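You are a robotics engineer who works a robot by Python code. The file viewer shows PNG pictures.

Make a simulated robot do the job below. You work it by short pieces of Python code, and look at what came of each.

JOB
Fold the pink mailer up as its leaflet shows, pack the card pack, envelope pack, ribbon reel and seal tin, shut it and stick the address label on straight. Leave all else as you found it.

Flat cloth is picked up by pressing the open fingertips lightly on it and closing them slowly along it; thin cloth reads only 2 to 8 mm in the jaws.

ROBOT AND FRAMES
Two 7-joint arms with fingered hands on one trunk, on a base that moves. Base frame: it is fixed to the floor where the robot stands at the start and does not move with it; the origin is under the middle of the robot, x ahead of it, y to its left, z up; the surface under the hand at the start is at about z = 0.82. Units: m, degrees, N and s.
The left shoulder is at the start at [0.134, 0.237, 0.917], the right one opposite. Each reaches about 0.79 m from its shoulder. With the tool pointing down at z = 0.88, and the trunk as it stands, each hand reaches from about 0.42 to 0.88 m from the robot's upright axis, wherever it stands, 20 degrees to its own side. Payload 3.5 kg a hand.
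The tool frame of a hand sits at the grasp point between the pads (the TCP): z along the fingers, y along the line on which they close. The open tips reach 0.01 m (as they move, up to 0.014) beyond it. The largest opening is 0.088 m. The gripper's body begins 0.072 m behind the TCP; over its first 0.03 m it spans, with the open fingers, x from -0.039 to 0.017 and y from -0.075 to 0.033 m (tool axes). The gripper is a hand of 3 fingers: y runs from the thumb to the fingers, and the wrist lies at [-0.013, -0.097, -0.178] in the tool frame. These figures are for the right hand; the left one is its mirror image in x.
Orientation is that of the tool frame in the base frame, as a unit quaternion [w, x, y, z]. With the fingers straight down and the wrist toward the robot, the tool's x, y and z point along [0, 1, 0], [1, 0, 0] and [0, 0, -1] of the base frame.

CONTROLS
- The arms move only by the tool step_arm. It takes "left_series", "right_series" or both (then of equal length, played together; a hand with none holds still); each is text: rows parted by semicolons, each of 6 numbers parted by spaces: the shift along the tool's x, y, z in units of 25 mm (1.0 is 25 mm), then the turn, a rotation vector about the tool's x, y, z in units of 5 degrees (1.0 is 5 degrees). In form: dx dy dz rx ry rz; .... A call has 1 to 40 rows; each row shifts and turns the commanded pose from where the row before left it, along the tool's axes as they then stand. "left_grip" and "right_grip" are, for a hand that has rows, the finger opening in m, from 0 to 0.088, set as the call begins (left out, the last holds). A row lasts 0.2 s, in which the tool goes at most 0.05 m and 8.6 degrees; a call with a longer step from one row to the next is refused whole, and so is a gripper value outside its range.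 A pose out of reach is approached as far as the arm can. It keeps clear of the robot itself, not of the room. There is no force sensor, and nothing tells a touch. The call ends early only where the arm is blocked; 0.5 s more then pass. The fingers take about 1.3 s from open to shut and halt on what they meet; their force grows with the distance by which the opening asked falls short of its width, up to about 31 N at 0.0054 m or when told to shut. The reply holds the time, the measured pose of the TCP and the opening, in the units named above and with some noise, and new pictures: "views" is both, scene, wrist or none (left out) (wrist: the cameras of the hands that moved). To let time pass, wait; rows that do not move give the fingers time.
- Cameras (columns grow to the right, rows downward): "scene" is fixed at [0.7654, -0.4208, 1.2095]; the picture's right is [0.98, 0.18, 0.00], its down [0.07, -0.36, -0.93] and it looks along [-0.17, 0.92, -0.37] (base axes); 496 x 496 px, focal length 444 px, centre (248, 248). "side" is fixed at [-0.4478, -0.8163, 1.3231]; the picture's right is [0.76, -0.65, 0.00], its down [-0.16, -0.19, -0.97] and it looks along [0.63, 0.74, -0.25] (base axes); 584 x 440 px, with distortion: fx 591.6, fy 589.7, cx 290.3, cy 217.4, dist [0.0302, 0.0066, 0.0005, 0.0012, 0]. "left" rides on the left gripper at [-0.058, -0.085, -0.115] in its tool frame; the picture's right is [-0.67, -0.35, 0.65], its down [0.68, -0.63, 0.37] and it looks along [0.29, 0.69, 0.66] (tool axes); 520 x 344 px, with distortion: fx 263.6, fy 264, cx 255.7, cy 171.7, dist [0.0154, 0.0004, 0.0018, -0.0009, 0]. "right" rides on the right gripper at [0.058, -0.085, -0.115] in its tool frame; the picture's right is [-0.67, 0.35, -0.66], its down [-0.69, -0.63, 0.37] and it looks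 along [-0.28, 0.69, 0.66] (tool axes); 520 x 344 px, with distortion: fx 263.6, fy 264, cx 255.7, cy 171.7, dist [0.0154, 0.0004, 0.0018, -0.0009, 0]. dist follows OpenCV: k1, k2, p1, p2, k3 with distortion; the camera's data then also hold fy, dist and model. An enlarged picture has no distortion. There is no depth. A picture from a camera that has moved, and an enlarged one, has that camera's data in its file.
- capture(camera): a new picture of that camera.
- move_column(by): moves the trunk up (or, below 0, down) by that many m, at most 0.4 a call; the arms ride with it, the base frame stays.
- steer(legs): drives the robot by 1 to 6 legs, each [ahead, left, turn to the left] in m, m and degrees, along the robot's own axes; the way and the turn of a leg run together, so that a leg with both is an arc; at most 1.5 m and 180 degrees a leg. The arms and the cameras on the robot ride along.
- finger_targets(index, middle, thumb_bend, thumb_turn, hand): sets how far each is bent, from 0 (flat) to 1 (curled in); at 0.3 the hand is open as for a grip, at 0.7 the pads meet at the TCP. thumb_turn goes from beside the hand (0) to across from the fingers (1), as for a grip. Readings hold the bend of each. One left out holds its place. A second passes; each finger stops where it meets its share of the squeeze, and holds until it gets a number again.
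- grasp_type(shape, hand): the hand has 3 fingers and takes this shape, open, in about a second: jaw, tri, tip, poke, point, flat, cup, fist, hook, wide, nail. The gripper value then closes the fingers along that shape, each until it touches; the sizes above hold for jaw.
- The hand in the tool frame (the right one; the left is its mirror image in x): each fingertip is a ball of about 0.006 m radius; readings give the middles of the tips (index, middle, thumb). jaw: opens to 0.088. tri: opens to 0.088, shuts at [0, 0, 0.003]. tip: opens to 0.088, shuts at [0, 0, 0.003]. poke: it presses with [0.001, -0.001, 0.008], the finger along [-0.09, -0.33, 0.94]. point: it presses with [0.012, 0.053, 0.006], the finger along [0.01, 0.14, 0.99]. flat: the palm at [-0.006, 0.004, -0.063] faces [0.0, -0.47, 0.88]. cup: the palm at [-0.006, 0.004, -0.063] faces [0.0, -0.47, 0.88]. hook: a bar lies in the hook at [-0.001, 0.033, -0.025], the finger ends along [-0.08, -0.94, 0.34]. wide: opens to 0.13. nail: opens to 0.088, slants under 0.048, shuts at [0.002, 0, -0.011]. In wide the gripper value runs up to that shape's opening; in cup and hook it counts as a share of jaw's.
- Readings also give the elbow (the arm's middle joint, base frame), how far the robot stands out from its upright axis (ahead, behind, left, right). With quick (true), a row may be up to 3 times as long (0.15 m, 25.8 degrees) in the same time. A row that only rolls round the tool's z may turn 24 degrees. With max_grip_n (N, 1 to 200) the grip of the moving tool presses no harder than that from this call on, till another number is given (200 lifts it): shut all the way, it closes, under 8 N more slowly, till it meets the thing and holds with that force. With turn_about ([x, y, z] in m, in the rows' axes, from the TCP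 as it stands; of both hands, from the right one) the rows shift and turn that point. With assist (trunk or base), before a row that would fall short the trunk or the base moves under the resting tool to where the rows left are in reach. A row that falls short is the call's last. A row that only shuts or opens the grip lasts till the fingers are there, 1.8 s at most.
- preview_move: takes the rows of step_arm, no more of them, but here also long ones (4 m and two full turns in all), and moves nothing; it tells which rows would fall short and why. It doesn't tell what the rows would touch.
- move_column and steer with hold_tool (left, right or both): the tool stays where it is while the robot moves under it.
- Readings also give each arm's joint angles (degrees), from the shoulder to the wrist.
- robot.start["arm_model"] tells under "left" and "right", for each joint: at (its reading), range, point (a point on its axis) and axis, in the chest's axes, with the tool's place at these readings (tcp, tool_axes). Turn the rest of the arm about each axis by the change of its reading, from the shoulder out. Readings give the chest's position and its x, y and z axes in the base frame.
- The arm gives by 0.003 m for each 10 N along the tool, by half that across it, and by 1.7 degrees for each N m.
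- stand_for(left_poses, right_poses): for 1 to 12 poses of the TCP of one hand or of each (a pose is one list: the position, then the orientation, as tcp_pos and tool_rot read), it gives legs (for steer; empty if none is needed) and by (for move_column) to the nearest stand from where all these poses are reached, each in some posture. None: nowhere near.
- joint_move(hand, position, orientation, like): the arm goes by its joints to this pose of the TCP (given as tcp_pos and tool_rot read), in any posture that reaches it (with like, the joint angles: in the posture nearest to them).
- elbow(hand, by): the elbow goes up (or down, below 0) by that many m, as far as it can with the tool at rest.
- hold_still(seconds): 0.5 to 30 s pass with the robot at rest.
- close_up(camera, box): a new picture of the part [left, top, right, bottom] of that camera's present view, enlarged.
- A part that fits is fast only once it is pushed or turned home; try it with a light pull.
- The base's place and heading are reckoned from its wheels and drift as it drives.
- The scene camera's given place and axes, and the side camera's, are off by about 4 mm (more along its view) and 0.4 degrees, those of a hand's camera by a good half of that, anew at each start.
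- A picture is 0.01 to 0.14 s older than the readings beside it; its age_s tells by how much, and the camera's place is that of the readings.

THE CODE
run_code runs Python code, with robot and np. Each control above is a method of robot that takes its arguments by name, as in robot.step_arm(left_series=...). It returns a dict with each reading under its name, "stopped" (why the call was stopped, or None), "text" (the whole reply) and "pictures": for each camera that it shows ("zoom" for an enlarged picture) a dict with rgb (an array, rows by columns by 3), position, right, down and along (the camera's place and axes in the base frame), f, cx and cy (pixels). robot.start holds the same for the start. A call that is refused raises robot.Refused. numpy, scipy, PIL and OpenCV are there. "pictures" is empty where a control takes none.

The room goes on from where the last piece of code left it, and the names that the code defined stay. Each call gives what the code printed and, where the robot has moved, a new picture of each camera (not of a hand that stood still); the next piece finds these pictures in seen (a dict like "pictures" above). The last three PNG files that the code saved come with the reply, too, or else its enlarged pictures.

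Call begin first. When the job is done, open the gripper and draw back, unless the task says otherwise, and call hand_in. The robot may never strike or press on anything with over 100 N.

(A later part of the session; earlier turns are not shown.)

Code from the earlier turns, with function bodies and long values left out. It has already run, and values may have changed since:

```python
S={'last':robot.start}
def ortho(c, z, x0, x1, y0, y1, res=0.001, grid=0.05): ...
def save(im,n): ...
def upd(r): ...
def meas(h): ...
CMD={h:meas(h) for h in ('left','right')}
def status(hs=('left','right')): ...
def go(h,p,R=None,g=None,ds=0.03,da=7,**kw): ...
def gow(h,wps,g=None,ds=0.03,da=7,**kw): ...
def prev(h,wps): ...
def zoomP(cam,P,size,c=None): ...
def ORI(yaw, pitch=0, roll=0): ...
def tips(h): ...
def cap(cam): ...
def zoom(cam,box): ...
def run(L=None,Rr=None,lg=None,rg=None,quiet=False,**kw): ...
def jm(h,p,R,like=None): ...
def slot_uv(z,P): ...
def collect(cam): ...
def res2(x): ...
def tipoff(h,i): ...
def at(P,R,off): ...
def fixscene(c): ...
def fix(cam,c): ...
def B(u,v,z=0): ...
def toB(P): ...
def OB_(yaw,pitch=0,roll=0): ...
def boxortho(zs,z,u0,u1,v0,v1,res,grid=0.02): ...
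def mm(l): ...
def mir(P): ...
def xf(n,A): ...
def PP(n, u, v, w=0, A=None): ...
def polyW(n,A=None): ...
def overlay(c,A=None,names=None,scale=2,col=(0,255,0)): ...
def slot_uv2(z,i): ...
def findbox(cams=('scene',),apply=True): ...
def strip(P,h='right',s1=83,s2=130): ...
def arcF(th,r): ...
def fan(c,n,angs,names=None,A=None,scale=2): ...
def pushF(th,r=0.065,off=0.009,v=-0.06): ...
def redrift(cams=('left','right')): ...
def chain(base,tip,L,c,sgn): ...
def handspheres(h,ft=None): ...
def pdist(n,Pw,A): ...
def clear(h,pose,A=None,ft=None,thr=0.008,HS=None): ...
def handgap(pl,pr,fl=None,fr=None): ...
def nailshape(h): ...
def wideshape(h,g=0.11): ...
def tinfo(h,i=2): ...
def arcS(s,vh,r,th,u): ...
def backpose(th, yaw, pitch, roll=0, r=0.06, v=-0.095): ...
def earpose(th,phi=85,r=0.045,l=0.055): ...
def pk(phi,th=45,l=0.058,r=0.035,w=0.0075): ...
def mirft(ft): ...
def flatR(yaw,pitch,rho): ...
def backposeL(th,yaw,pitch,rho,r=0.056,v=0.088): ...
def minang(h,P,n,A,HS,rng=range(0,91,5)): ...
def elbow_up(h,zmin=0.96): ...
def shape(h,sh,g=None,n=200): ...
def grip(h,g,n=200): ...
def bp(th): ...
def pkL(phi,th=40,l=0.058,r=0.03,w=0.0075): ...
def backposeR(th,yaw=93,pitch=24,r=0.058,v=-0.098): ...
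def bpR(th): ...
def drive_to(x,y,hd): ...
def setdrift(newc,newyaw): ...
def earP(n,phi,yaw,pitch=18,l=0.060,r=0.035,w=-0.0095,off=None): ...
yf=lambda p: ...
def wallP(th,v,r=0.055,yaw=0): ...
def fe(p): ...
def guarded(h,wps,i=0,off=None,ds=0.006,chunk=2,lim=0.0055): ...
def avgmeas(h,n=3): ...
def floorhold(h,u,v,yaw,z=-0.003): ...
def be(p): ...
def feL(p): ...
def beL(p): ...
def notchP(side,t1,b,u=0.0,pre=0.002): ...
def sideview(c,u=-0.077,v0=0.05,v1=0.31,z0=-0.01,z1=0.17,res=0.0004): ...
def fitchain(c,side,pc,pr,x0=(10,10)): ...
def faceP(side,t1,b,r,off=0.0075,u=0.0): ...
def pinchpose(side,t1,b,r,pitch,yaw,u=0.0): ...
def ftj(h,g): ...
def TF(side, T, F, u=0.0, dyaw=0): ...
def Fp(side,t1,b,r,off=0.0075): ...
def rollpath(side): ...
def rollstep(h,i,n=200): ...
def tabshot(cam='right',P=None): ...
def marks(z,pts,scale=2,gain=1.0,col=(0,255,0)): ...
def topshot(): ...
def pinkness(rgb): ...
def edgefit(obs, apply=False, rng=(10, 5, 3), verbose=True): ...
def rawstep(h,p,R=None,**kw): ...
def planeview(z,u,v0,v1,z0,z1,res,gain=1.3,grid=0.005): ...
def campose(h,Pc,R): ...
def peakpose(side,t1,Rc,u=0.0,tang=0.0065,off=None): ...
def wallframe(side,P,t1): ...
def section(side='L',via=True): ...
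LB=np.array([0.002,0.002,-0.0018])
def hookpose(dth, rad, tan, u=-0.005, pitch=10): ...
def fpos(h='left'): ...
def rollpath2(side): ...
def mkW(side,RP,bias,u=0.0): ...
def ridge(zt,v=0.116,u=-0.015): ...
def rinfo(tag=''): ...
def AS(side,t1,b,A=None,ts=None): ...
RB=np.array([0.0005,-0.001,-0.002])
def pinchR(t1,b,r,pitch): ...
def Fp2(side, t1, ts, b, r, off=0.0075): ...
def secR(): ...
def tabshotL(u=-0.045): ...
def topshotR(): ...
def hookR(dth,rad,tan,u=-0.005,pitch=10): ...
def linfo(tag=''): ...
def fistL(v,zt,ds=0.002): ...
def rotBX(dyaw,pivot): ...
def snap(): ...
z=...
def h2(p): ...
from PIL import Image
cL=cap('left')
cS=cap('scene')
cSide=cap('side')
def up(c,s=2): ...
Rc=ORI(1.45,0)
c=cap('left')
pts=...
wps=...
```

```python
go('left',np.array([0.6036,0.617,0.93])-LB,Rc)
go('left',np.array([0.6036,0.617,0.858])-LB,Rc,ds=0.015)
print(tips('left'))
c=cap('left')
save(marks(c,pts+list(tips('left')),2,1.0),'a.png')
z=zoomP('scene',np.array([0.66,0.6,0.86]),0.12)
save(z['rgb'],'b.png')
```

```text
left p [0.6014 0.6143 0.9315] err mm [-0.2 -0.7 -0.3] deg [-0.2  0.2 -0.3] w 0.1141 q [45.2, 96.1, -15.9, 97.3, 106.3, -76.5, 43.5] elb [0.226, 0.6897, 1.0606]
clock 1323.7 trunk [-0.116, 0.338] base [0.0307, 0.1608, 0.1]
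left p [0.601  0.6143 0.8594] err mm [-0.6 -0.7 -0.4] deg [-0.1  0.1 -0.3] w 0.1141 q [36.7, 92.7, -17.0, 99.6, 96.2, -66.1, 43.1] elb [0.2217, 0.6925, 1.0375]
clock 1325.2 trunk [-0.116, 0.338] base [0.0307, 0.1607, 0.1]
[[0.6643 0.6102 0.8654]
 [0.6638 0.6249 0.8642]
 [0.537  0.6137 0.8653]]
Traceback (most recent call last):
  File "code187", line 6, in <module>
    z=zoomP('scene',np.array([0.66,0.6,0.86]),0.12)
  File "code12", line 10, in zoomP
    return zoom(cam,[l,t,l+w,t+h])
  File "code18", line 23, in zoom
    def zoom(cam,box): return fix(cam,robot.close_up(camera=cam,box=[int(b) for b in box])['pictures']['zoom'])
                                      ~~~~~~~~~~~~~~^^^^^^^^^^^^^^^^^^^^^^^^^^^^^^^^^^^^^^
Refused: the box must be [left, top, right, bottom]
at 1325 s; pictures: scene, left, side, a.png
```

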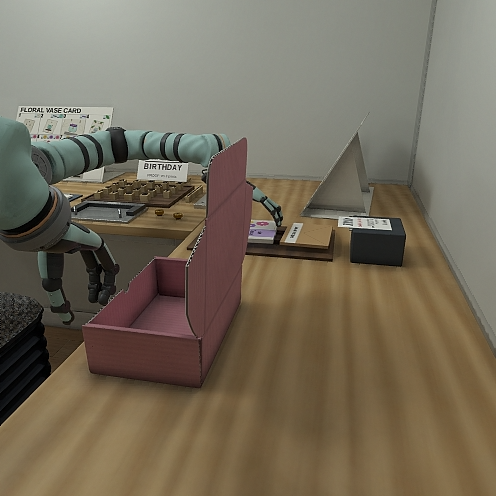

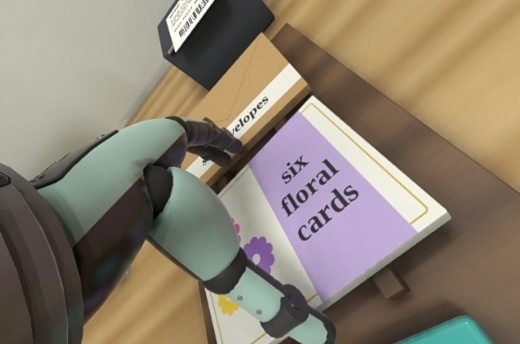

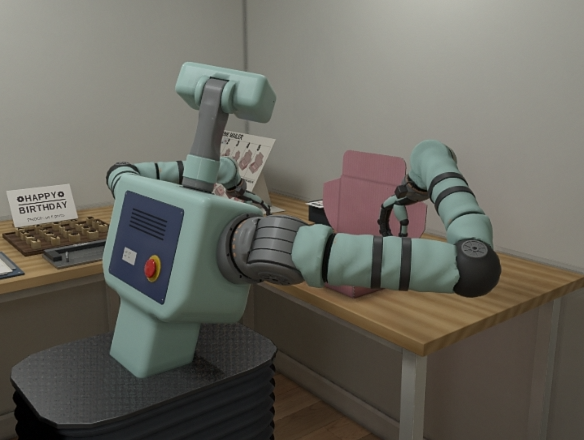

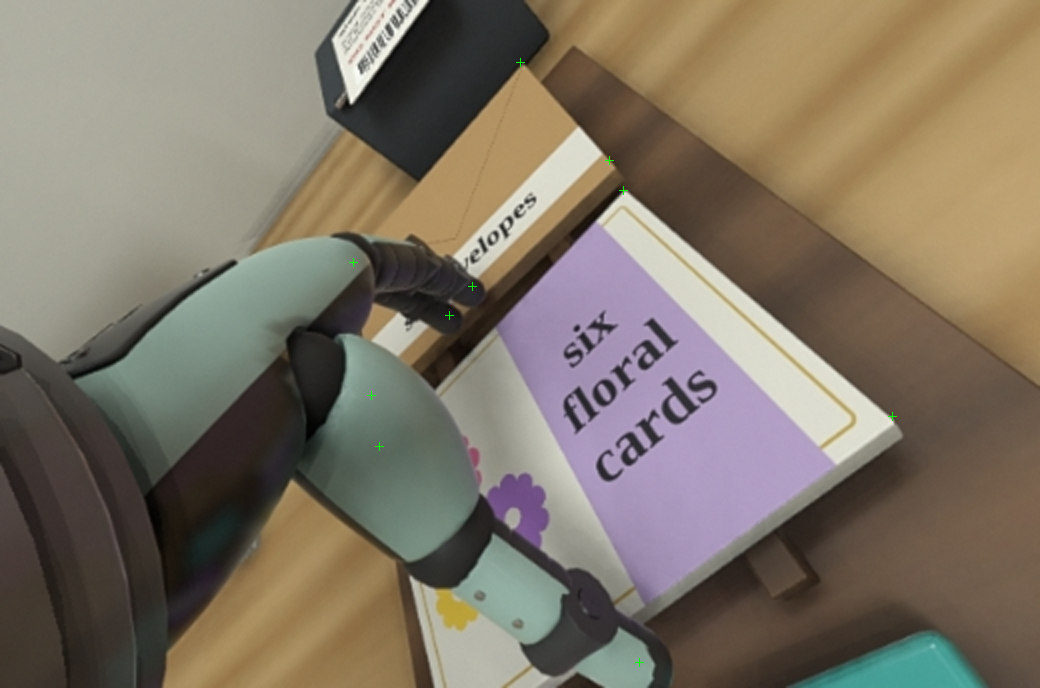

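```python
def gom(h,p,R,**kw):
    # go so that the measured pose gets p (bias from the present steady error)
    b=meas(h)[0]-CMD[h][0]
    return go(h,np.array(p)-np.clip(b,-0.004,0.004),R,**kw)
LB=np.array([-0.0005,-0.0007,-0.0004])
go('left',np.array([0.6038,0.6165,0.856])-LB,Rc,ds=0.01)
go('left',np.array([0.6038,0.6165,0.8405])-LB,Rc,ds=0.005)
print(tips('left'))
z=zoomP('scene',np.array([0.66,0.6,0.86]),90)
save(z['rgb'],'b.png')
c=cap('left')
save(marks(c,pts+list(tips('left')),2,1.0),'a.png')
```

```text
left p [0.6035 0.6168 0.8557] err mm [-0.8 -0.4 -0.7] deg [-0.1  0.1 -0.3] w 0.1141 q [37.2, 91.8, -17.4, 98.6, 95.8, -66.2, 42.3] elb [0.2239, 0.6893, 1.0328]
clock 1325.8 trunk [-0.116, 0.338] base [0.0307, 0.1607, 0.1]
left p [0.6039 0.6176 0.8404] err mm [-0.4  0.4 -0.5] deg [-0.1  0.1 -0.3] w 0.1141 q [35.8, 90.7, -17.8, 98.6, 93.5, -64.4, 42.2] elb [0.2219, 0.6931, 1.0229]
clock 1327.0 trunk [-0.116, 0.338] base [0.0307, 0.1607, 0.1]
[[0.6672 0.6135 0.8464]
 [0.6667 0.6282 0.8452]
 [0.5399 0.617  0.8463]]
at 1327 s; pictures: scene, left, side, b.png, a.png
```

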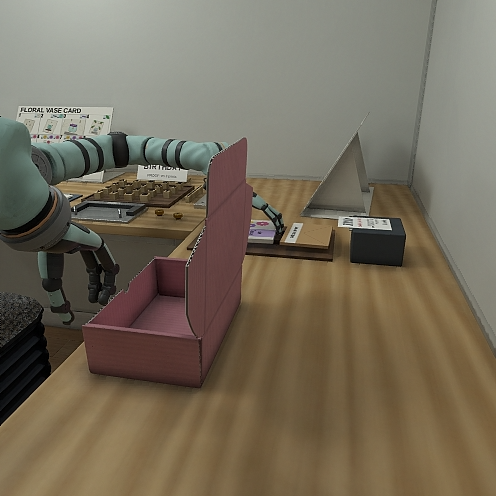

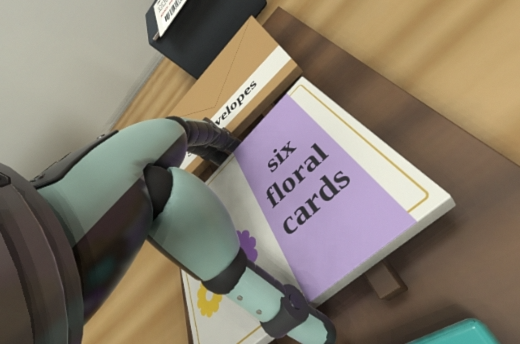

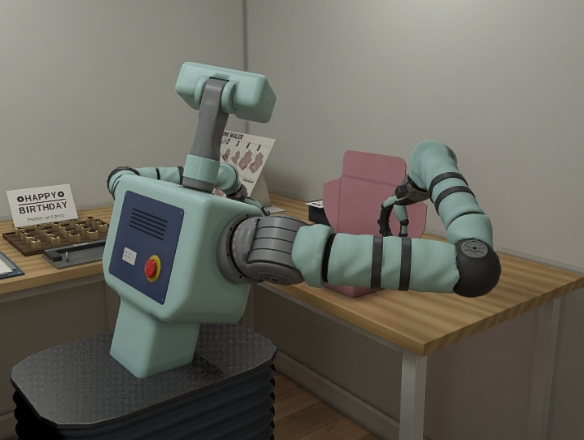

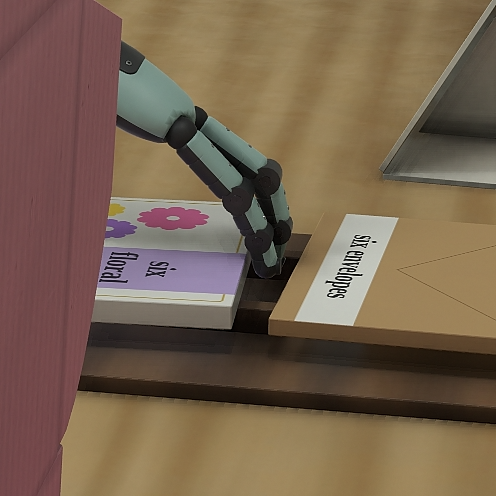

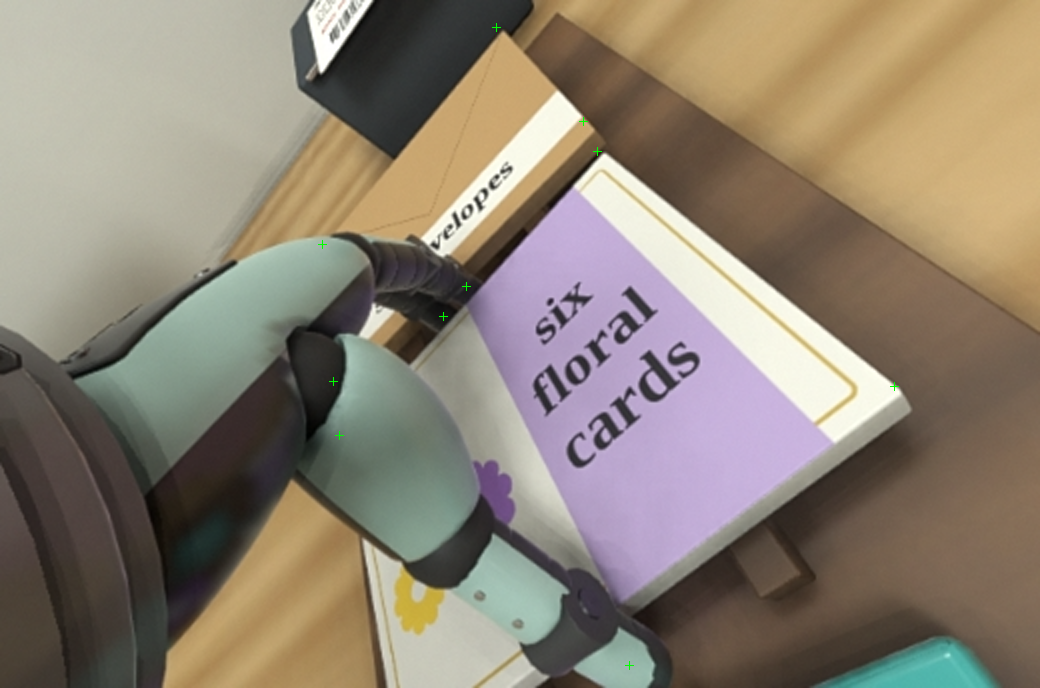

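```python
grip('left',0.09,15)
print(S['last']['left_width'],tips('left'))
z=zoomP('scene',np.array([0.66,0.6,0.86]),90); save(z['rgb'],'b.png')
go('left',CMD['left'][0]+np.array([0,0,0.014]),Rc,ds=0.005)
print(S['last']['left_width'],tips('left'))
z=zoomP('scene',np.array([0.66,0.6,0.86]),90); save(z['rgb'],'c.png')
c=cap('left')
save(marks(c,pts+list(tips('left')),2,1.0),'a.png')
```

```text
0.106 [[0.6621 0.6139 0.8436]
 [0.6603 0.6286 0.8419]
 [0.5447 0.6164 0.8451]]
left p [0.6036 0.6159 0.8546] err mm [-0.7 -1.3 -0.3] deg [-0.1  0.1 -0.3] w 0.1004 q [37.2, 91.7, -17.5, 98.6, 95.6, -66.0, 42.4] elb [0.2258, 0.6888, 1.0316]
clock 1329.0 trunk [-0.116, 0.338] base [0.0307, 0.1607, 0.1]
0.1004 [[0.6603 0.6126 0.8559]
 [0.659  0.6271 0.8546]
 [0.5445 0.6148 0.8577]]
at 1329 s; pictures: scene, left, side, b.png, c.png, a.png
```

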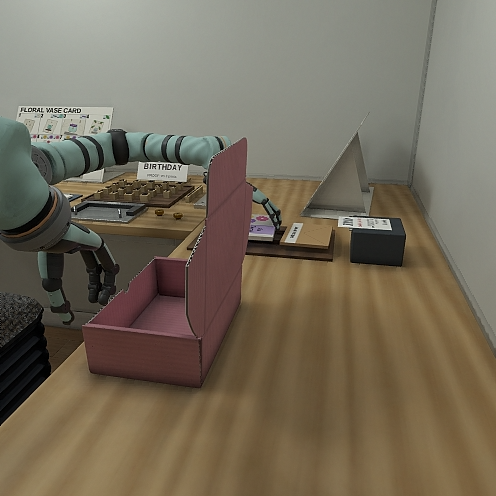

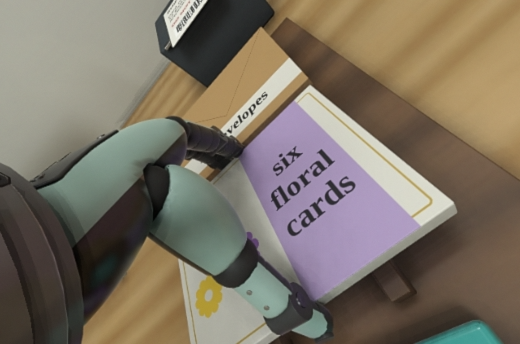

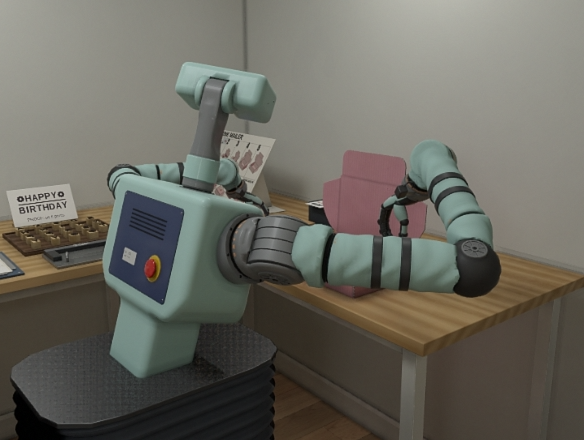

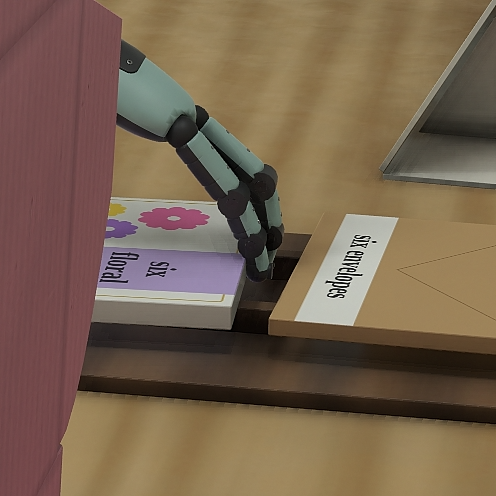

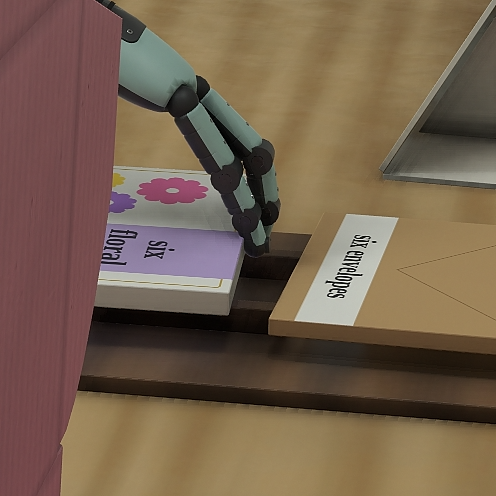

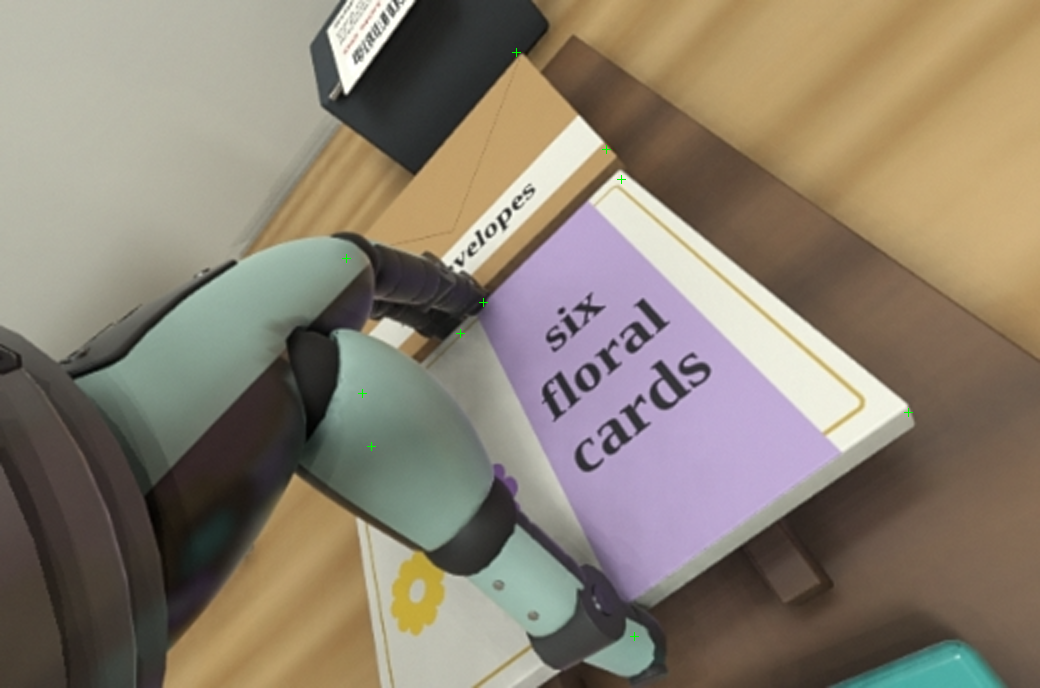

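```python
go('left',CMD['left'][0]+np.array([0,0,0.008]),Rc,ds=0.005)
z=zoomP('scene',np.array([0.66,0.6,0.86]),90); save(z['rgb'],'a.png')
c1=cap('left')
upd(robot.hold_still(seconds=3))
print(S['last']['left_width'],tips('left'))
z=zoomP('scene',np.array([0.66,0.6,0.86]),90); save(z['rgb'],'b.png')
c2=cap('left')
save(np.vstack([up(c1),up(c2)]),'c.png')
```

```text
left p [0.6044 0.6184 0.8643] err mm [0.1 1.2 1.4] deg [-0.1  0.1 -0.3] w 0.1003 q [38.0, 92.2, -17.4, 98.4, 96.9, -67.0, 42.3] elb [0.2213, 0.6907, 1.0362]
clock 1329.7 trunk [-0.116, 0.338] base [0.0307, 0.1607, 0.1]
0.1003 [[0.6631 0.6151 0.8653]
 [0.6606 0.6288 0.8642]
 [0.5464 0.616  0.8671]]
at 1333 s; pictures: scene, left, side, a.png, b.png, c.png
```

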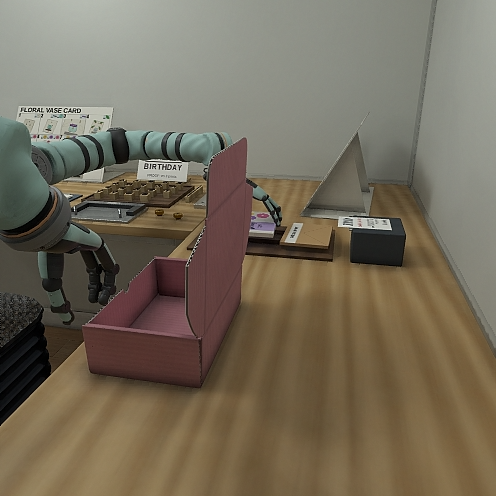

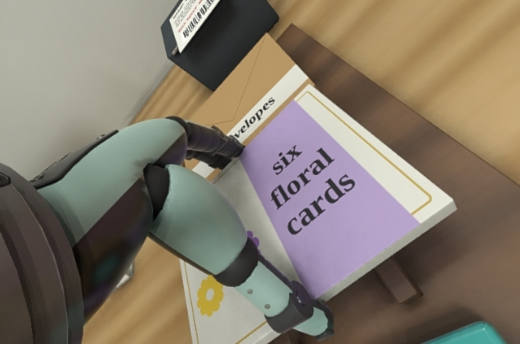

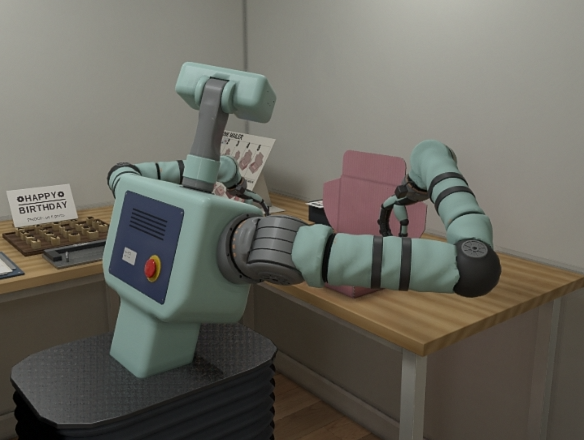

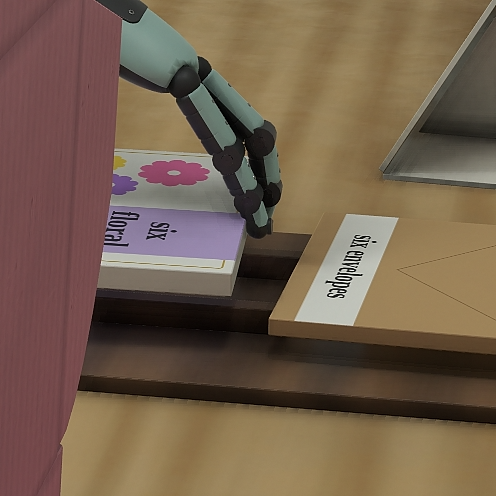

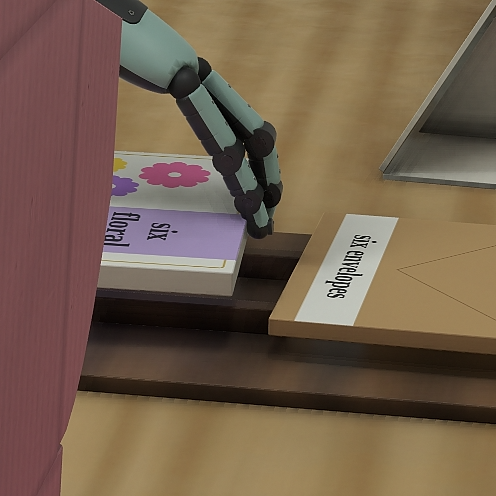

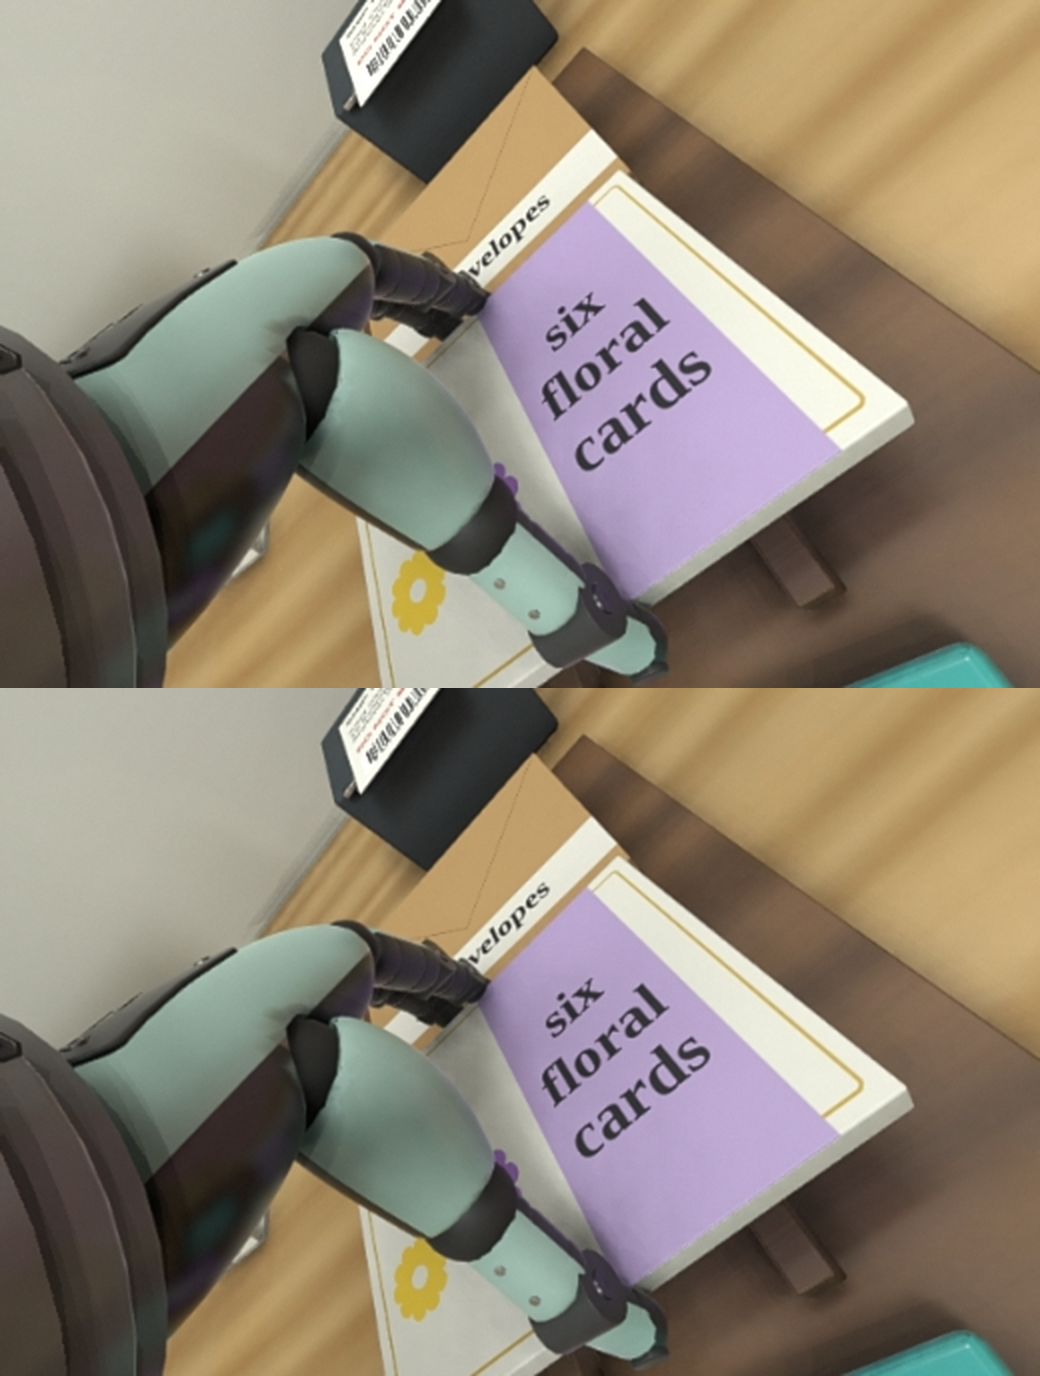

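```python
gow('left',[(np.array([0.6,0.615,0.90]),Rc),(np.array([0.545,0.56,0.93]),Rc),(np.array([0.538,0.44,0.935]),OB_(0)),(B(-0.012,0.0,0.115),OB_(0))],ds=0.016)
print(S['last']['left_width'])
cr=cap('right'); cl=cap('left')
save(up(cr),'a.png'); save(up(cl),'b.png')
save(zoomP('scene',B(0,0,0.08),220)['rgb'],'c.png')
```

```text
left p [0.534  0.1765 0.9352] err mm [-1.  -0.6  0.2] deg [ 0.   0.2 -0.2] w 0.1009 q [104.8, 43.4, -60.5, 118.1, 107.6, -127.2, 134.9] elb [0.4461, 0.4754, 1.0642]
clock 1340.5 trunk [-0.116, 0.338] base [0.0307, 0.1607, 0.1]
0.1009
at 1341 s; pictures: scene, left, side, a.png, b.png, c.png
```

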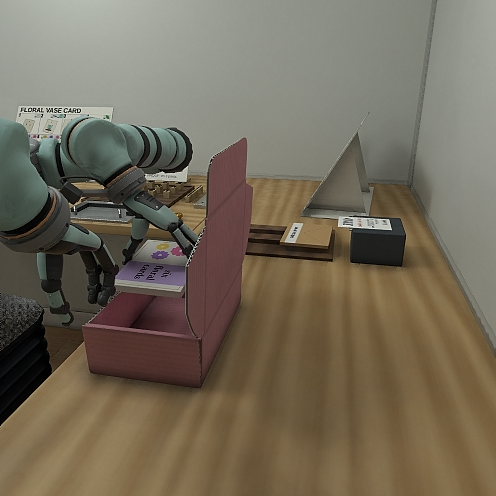

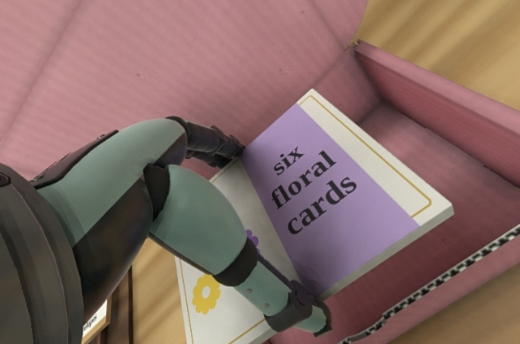

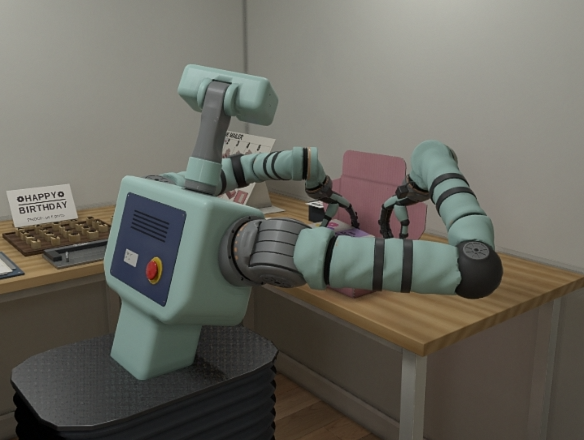

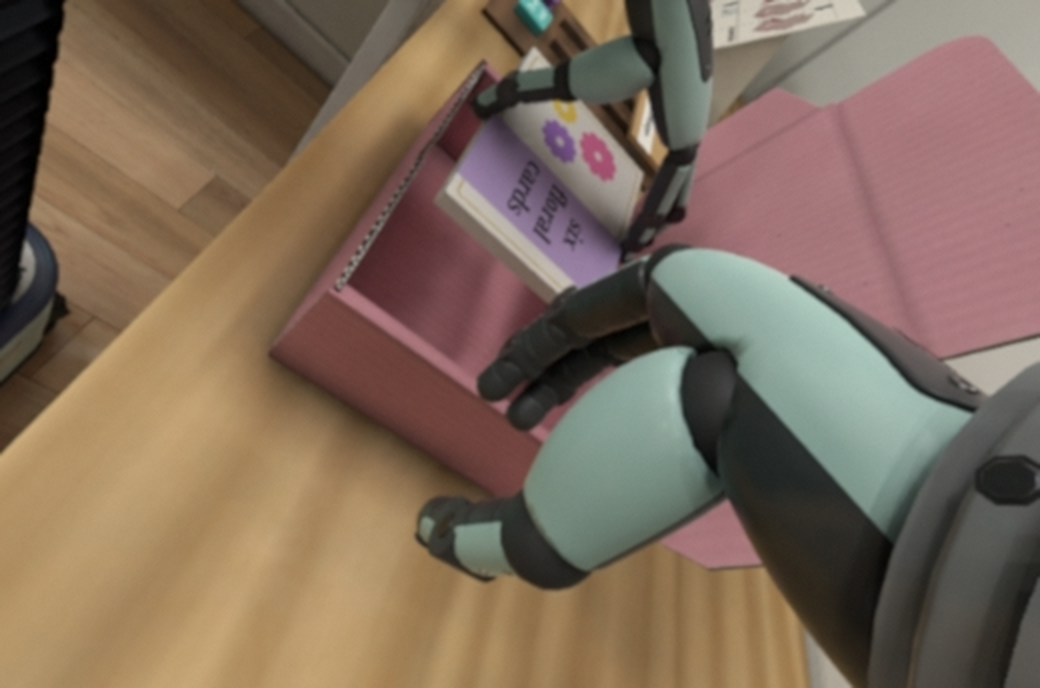

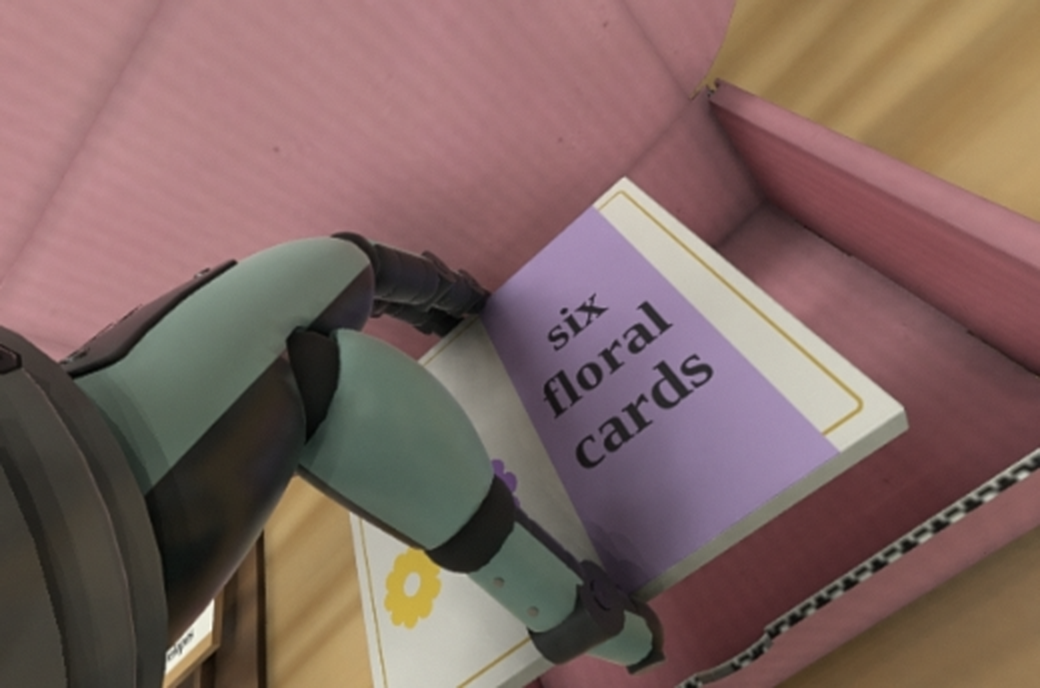

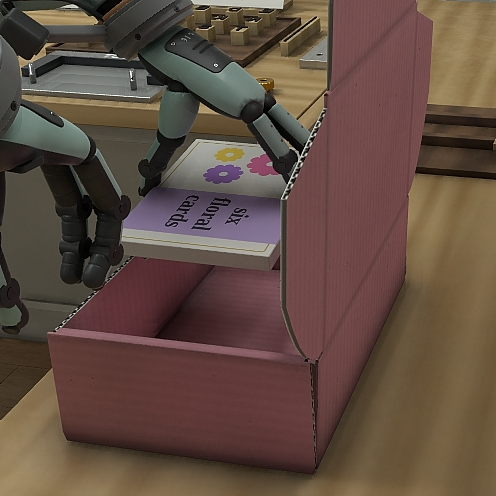

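```python
gow('left',[(B(0.003,0.0,0.11)-LB,OB_(0)),(B(0.003,0.0,0.05)-LB,OB_(0))],ds=0.012)
print(toB(meas('left')[0]), [toB(t) for t in tips('left')])
cr=cap('right'); cl=cap('left')
save(up(cr),'a.png'); save(up(cl),'b.png')
save(zoomP('scene',B(0,0,0.08),220)['rgb'],'c.png')
```

```text
left p [0.5493 0.1785 0.8709] err mm [-1.2  1.1  0.5] deg [ 0.   0.2 -0.2] w 0.101 q [94.2, 40.4, -61.8, 116.8, 93.6, -123.6, 130.2] elb [0.4453, 0.4772, 1.0032]
clock 1342.4 trunk [-0.116, 0.338] base [0.0307, 0.1607, 0.1]
[0.0022 0.0018 0.0509] [array([ 0.0609, -0.003 ,  0.0522]), array([0.0591, 0.0101, 0.051 ]), array([-0.0548,  0.0024,  0.0536])]
at 1342 s; pictures: scene, left, side, a.png, b.png, c.png
```

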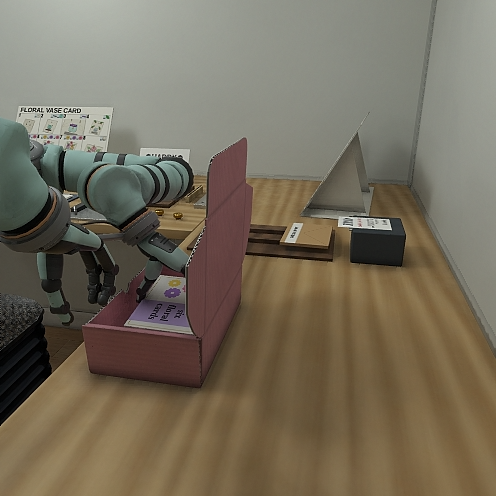

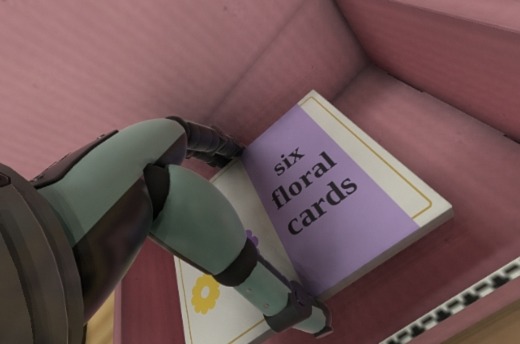

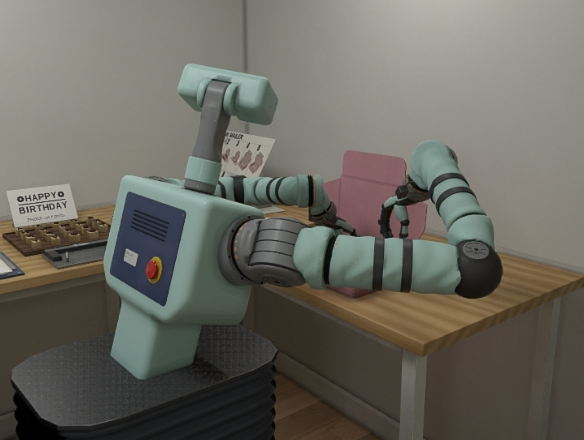

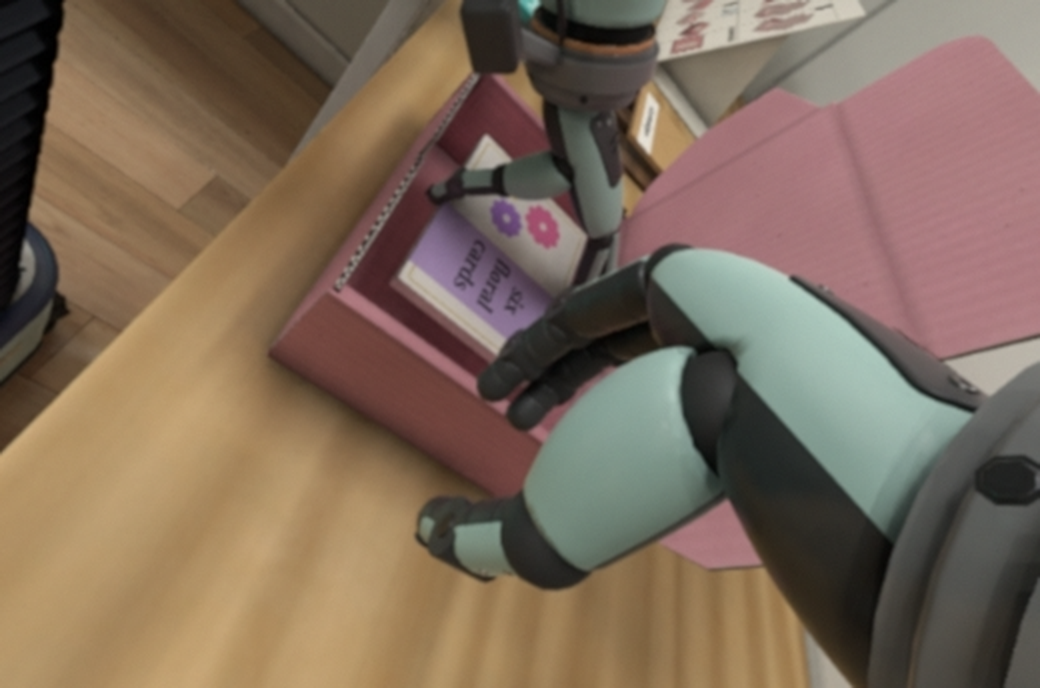

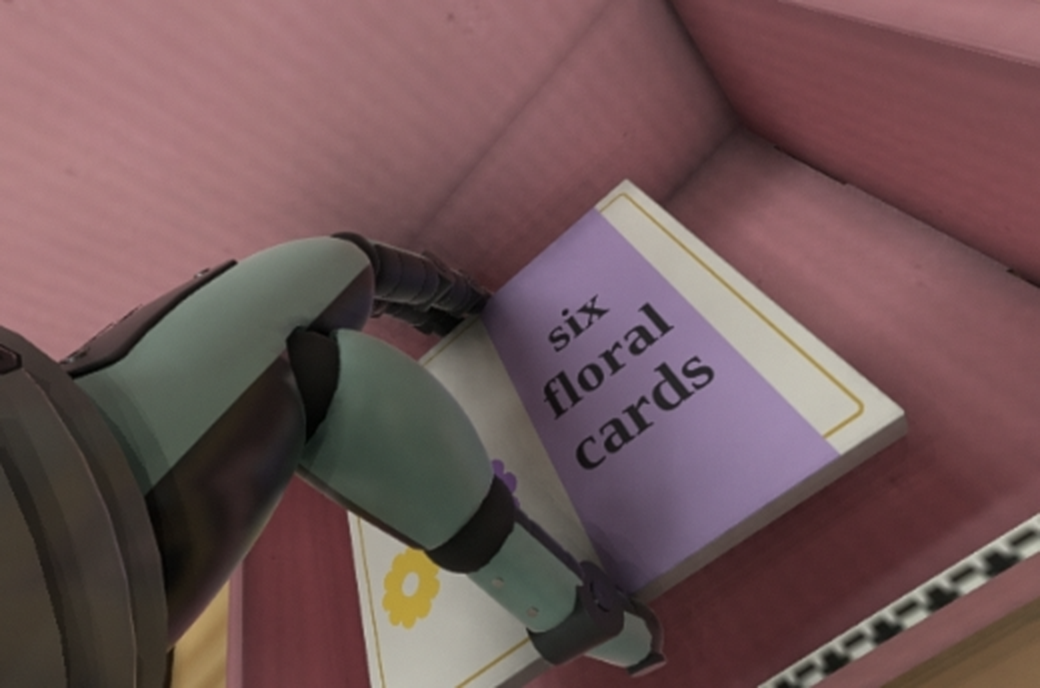

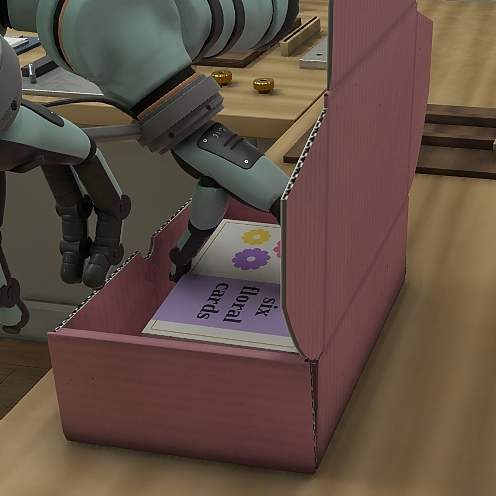

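```python
gow('left',[(B(0.004,0.0,0.02)-LB,OB_(0))],ds=0.008)
gow('left',[(B(0.004,0.0,0.008)-LB,OB_(0))],ds=0.004)
print(toB(meas('left')[0]), [toB(t) for t in tips('left')])
cl=cap('left'); save(up(cl),'a.png')
grip('left',0.112,15)
print(S['last']['left_width'],[toB(t) for t in tips('left')])
cl=cap('left'); save(up(cl),'b.png')
save(zoomP('scene',B(0,0,0.08),220)['rgb'],'c.png')
```

```text
left p [0.5502 0.1767 0.8411] err mm [-1.3 -0.6  0.7] deg [ 0.   0.2 -0.2] w 0.1009 q [89.6, 39.0, -62.6, 116.5, 87.7, -122.1, 128.8] elb [0.4407, 0.4764, 0.9812]
clock 1343.6 trunk [-0.116, 0.338] base [0.0307, 0.1607, 0.1]
left p [0.5501 0.1768 0.8286] err mm [-1.4 -0.5  0.2] deg [-0.2 -0.2 -0.2] w 0.1005 q [88.1, 38.8, -63.2, 116.5, 85.2, -121.1, 128.2] elb [0.4399, 0.4787, 0.9725]
clock 1344.6 trunk [-0.116, 0.338] base [0.0307, 0.1607, 0.1]
[0.0031 0.0001 0.0086] [array([ 0.0606, -0.0046,  0.0111]), array([0.0599, 0.0085, 0.0091]), array([-0.054 , -0.0002,  0.0113])]
0.1126 [array([ 0.0653, -0.005 ,  0.0139]), array([0.0654, 0.0087, 0.0119]), array([-0.0591,  0.0005,  0.0131])]
at 1347 s; pictures: scene, left, side, a.png, b.png, c.png
```

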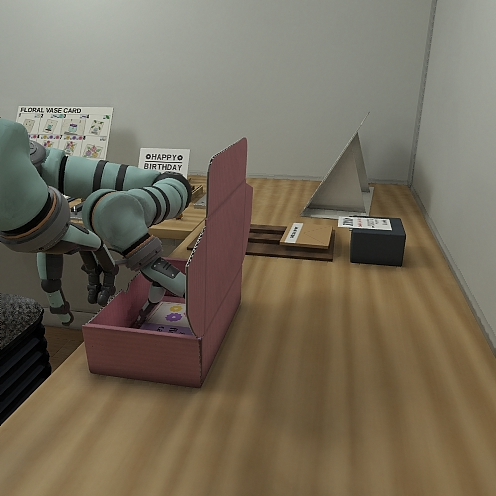

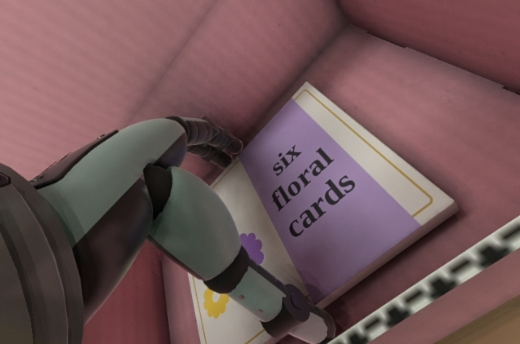

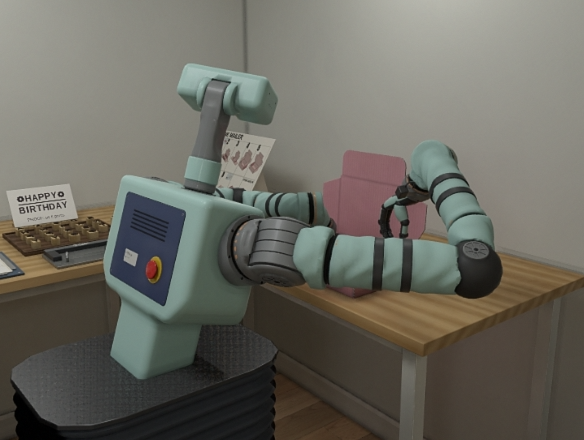

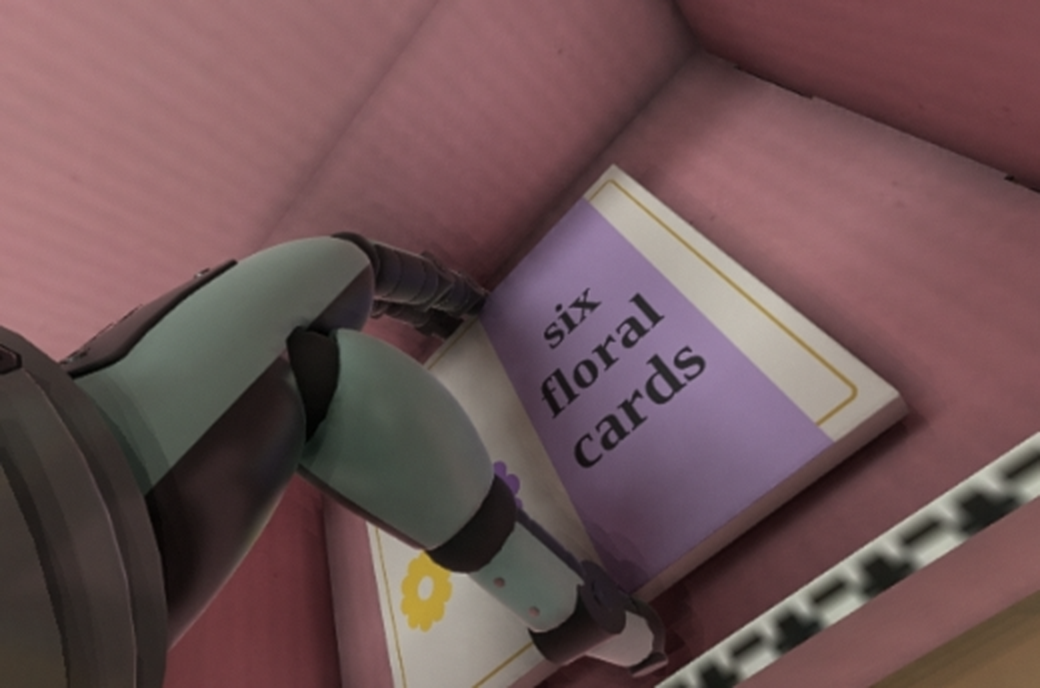

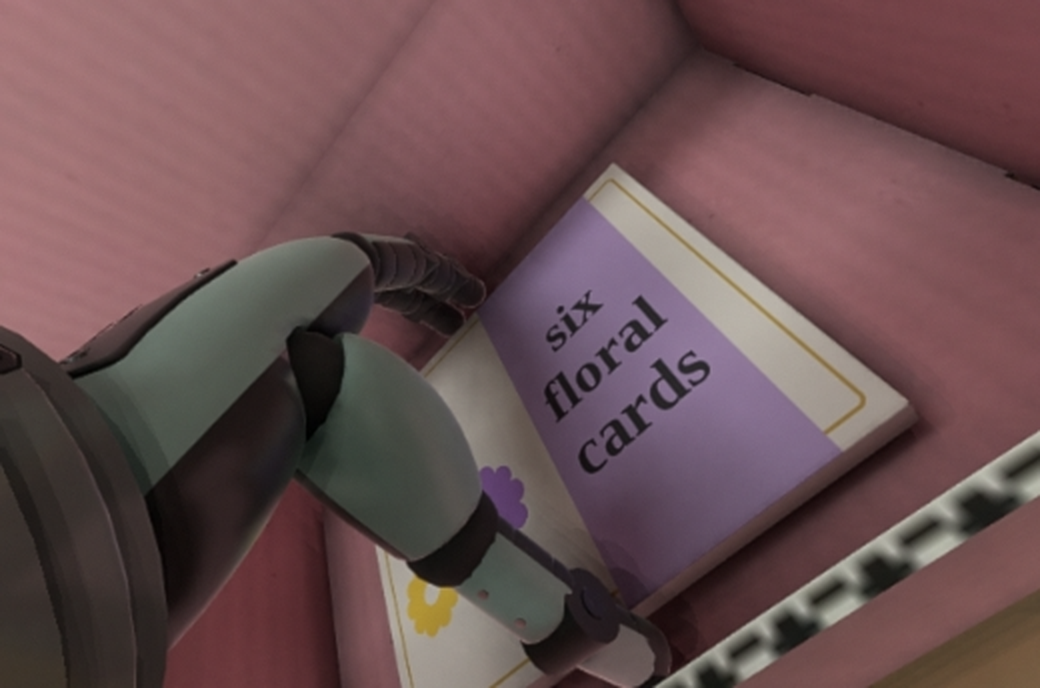

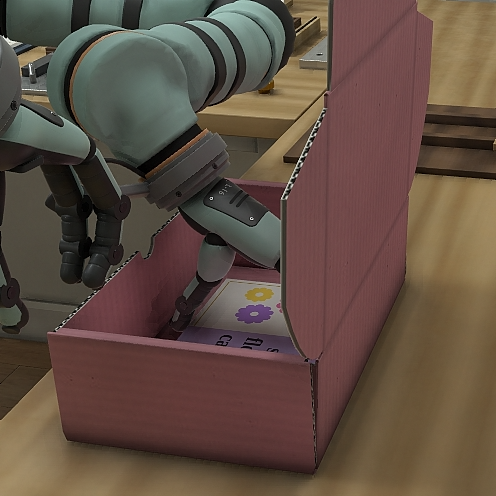

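```python
gow('left',[(B(0.001,0.0,0.03)-LB,OB_(0)),(B(0.0,0.0,0.115)-LB,OB_(0))],ds=0.02)
cl=cap('left'); save(up(cl),'a.png')
Re=ORI(-2.4,0)
wps=[(B(-0.01,0.05,0.125),OB_(0)),(np.array([0.54,0.46,0.945]),OB_(0)),(np.array([0.62,0.60,0.945]),Re),(np.array([0.70,0.613,0.93]),Re)]
prev('left',wps+[(np.array([0.715,0.613,0.865]),Re),(np.array([0.731,0.613,0.865]),Re),(np.array([0.731,0.613,0.838]),Re)])
gow('left',wps[:3],g=0.118)
cD=cap('left')
gow('left',wps[3:])
cE=cap('left')
save(up(cD),'b.png'); save(up(cE),'c.png')
```

```text
left p [0.5471 0.1774 0.935 ] err mm [-0.4 -0.  -0.4] deg [-0.1  0.1 -0.2] w 0.1123 q [103.4, 42.9, -59.4, 115.5, 105.7, -126.6, 131.6] elb [0.4464, 0.4758, 1.0553]
clock 1348.3 trunk [-0.116, 0.338] base [0.0307, 0.1607, 0.1]
every row is in reach
left fingertips at the last pose, as now bent (base frame): [[0.791, 0.605, 0.843], [0.792, 0.619, 0.842], [0.668, 0.614, 0.843]]
left p [0.6197 0.601  0.945 ] err mm [-0.3  1.   0. ] deg [-0.1  0.1 -0. ] w 0.1173 q [51.8, 87.4, -10.6, 94.0, 106.8, -90.2, 43.8] elb [0.2565, 0.682, 1.0234]
clock 1352.1 trunk [-0.116, 0.338] base [0.0307, 0.1607, 0.1]
left p [0.7001 0.6133 0.9311] err mm [0.1 0.3 1.1] deg [-0.2  0.2 -0. ] w 0.1173 q [69.8, 72.3, -19.6, 71.5, 98.0, -93.7, 33.4] elb [0.3361, 0.6403, 0.9994]
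clock 1353.2 trunk [-0.111, 0.343] base [0.0307, 0.1607, 0.1]
at 1353 s; pictures: scene, left, side, a.png, b.png, c.png
```

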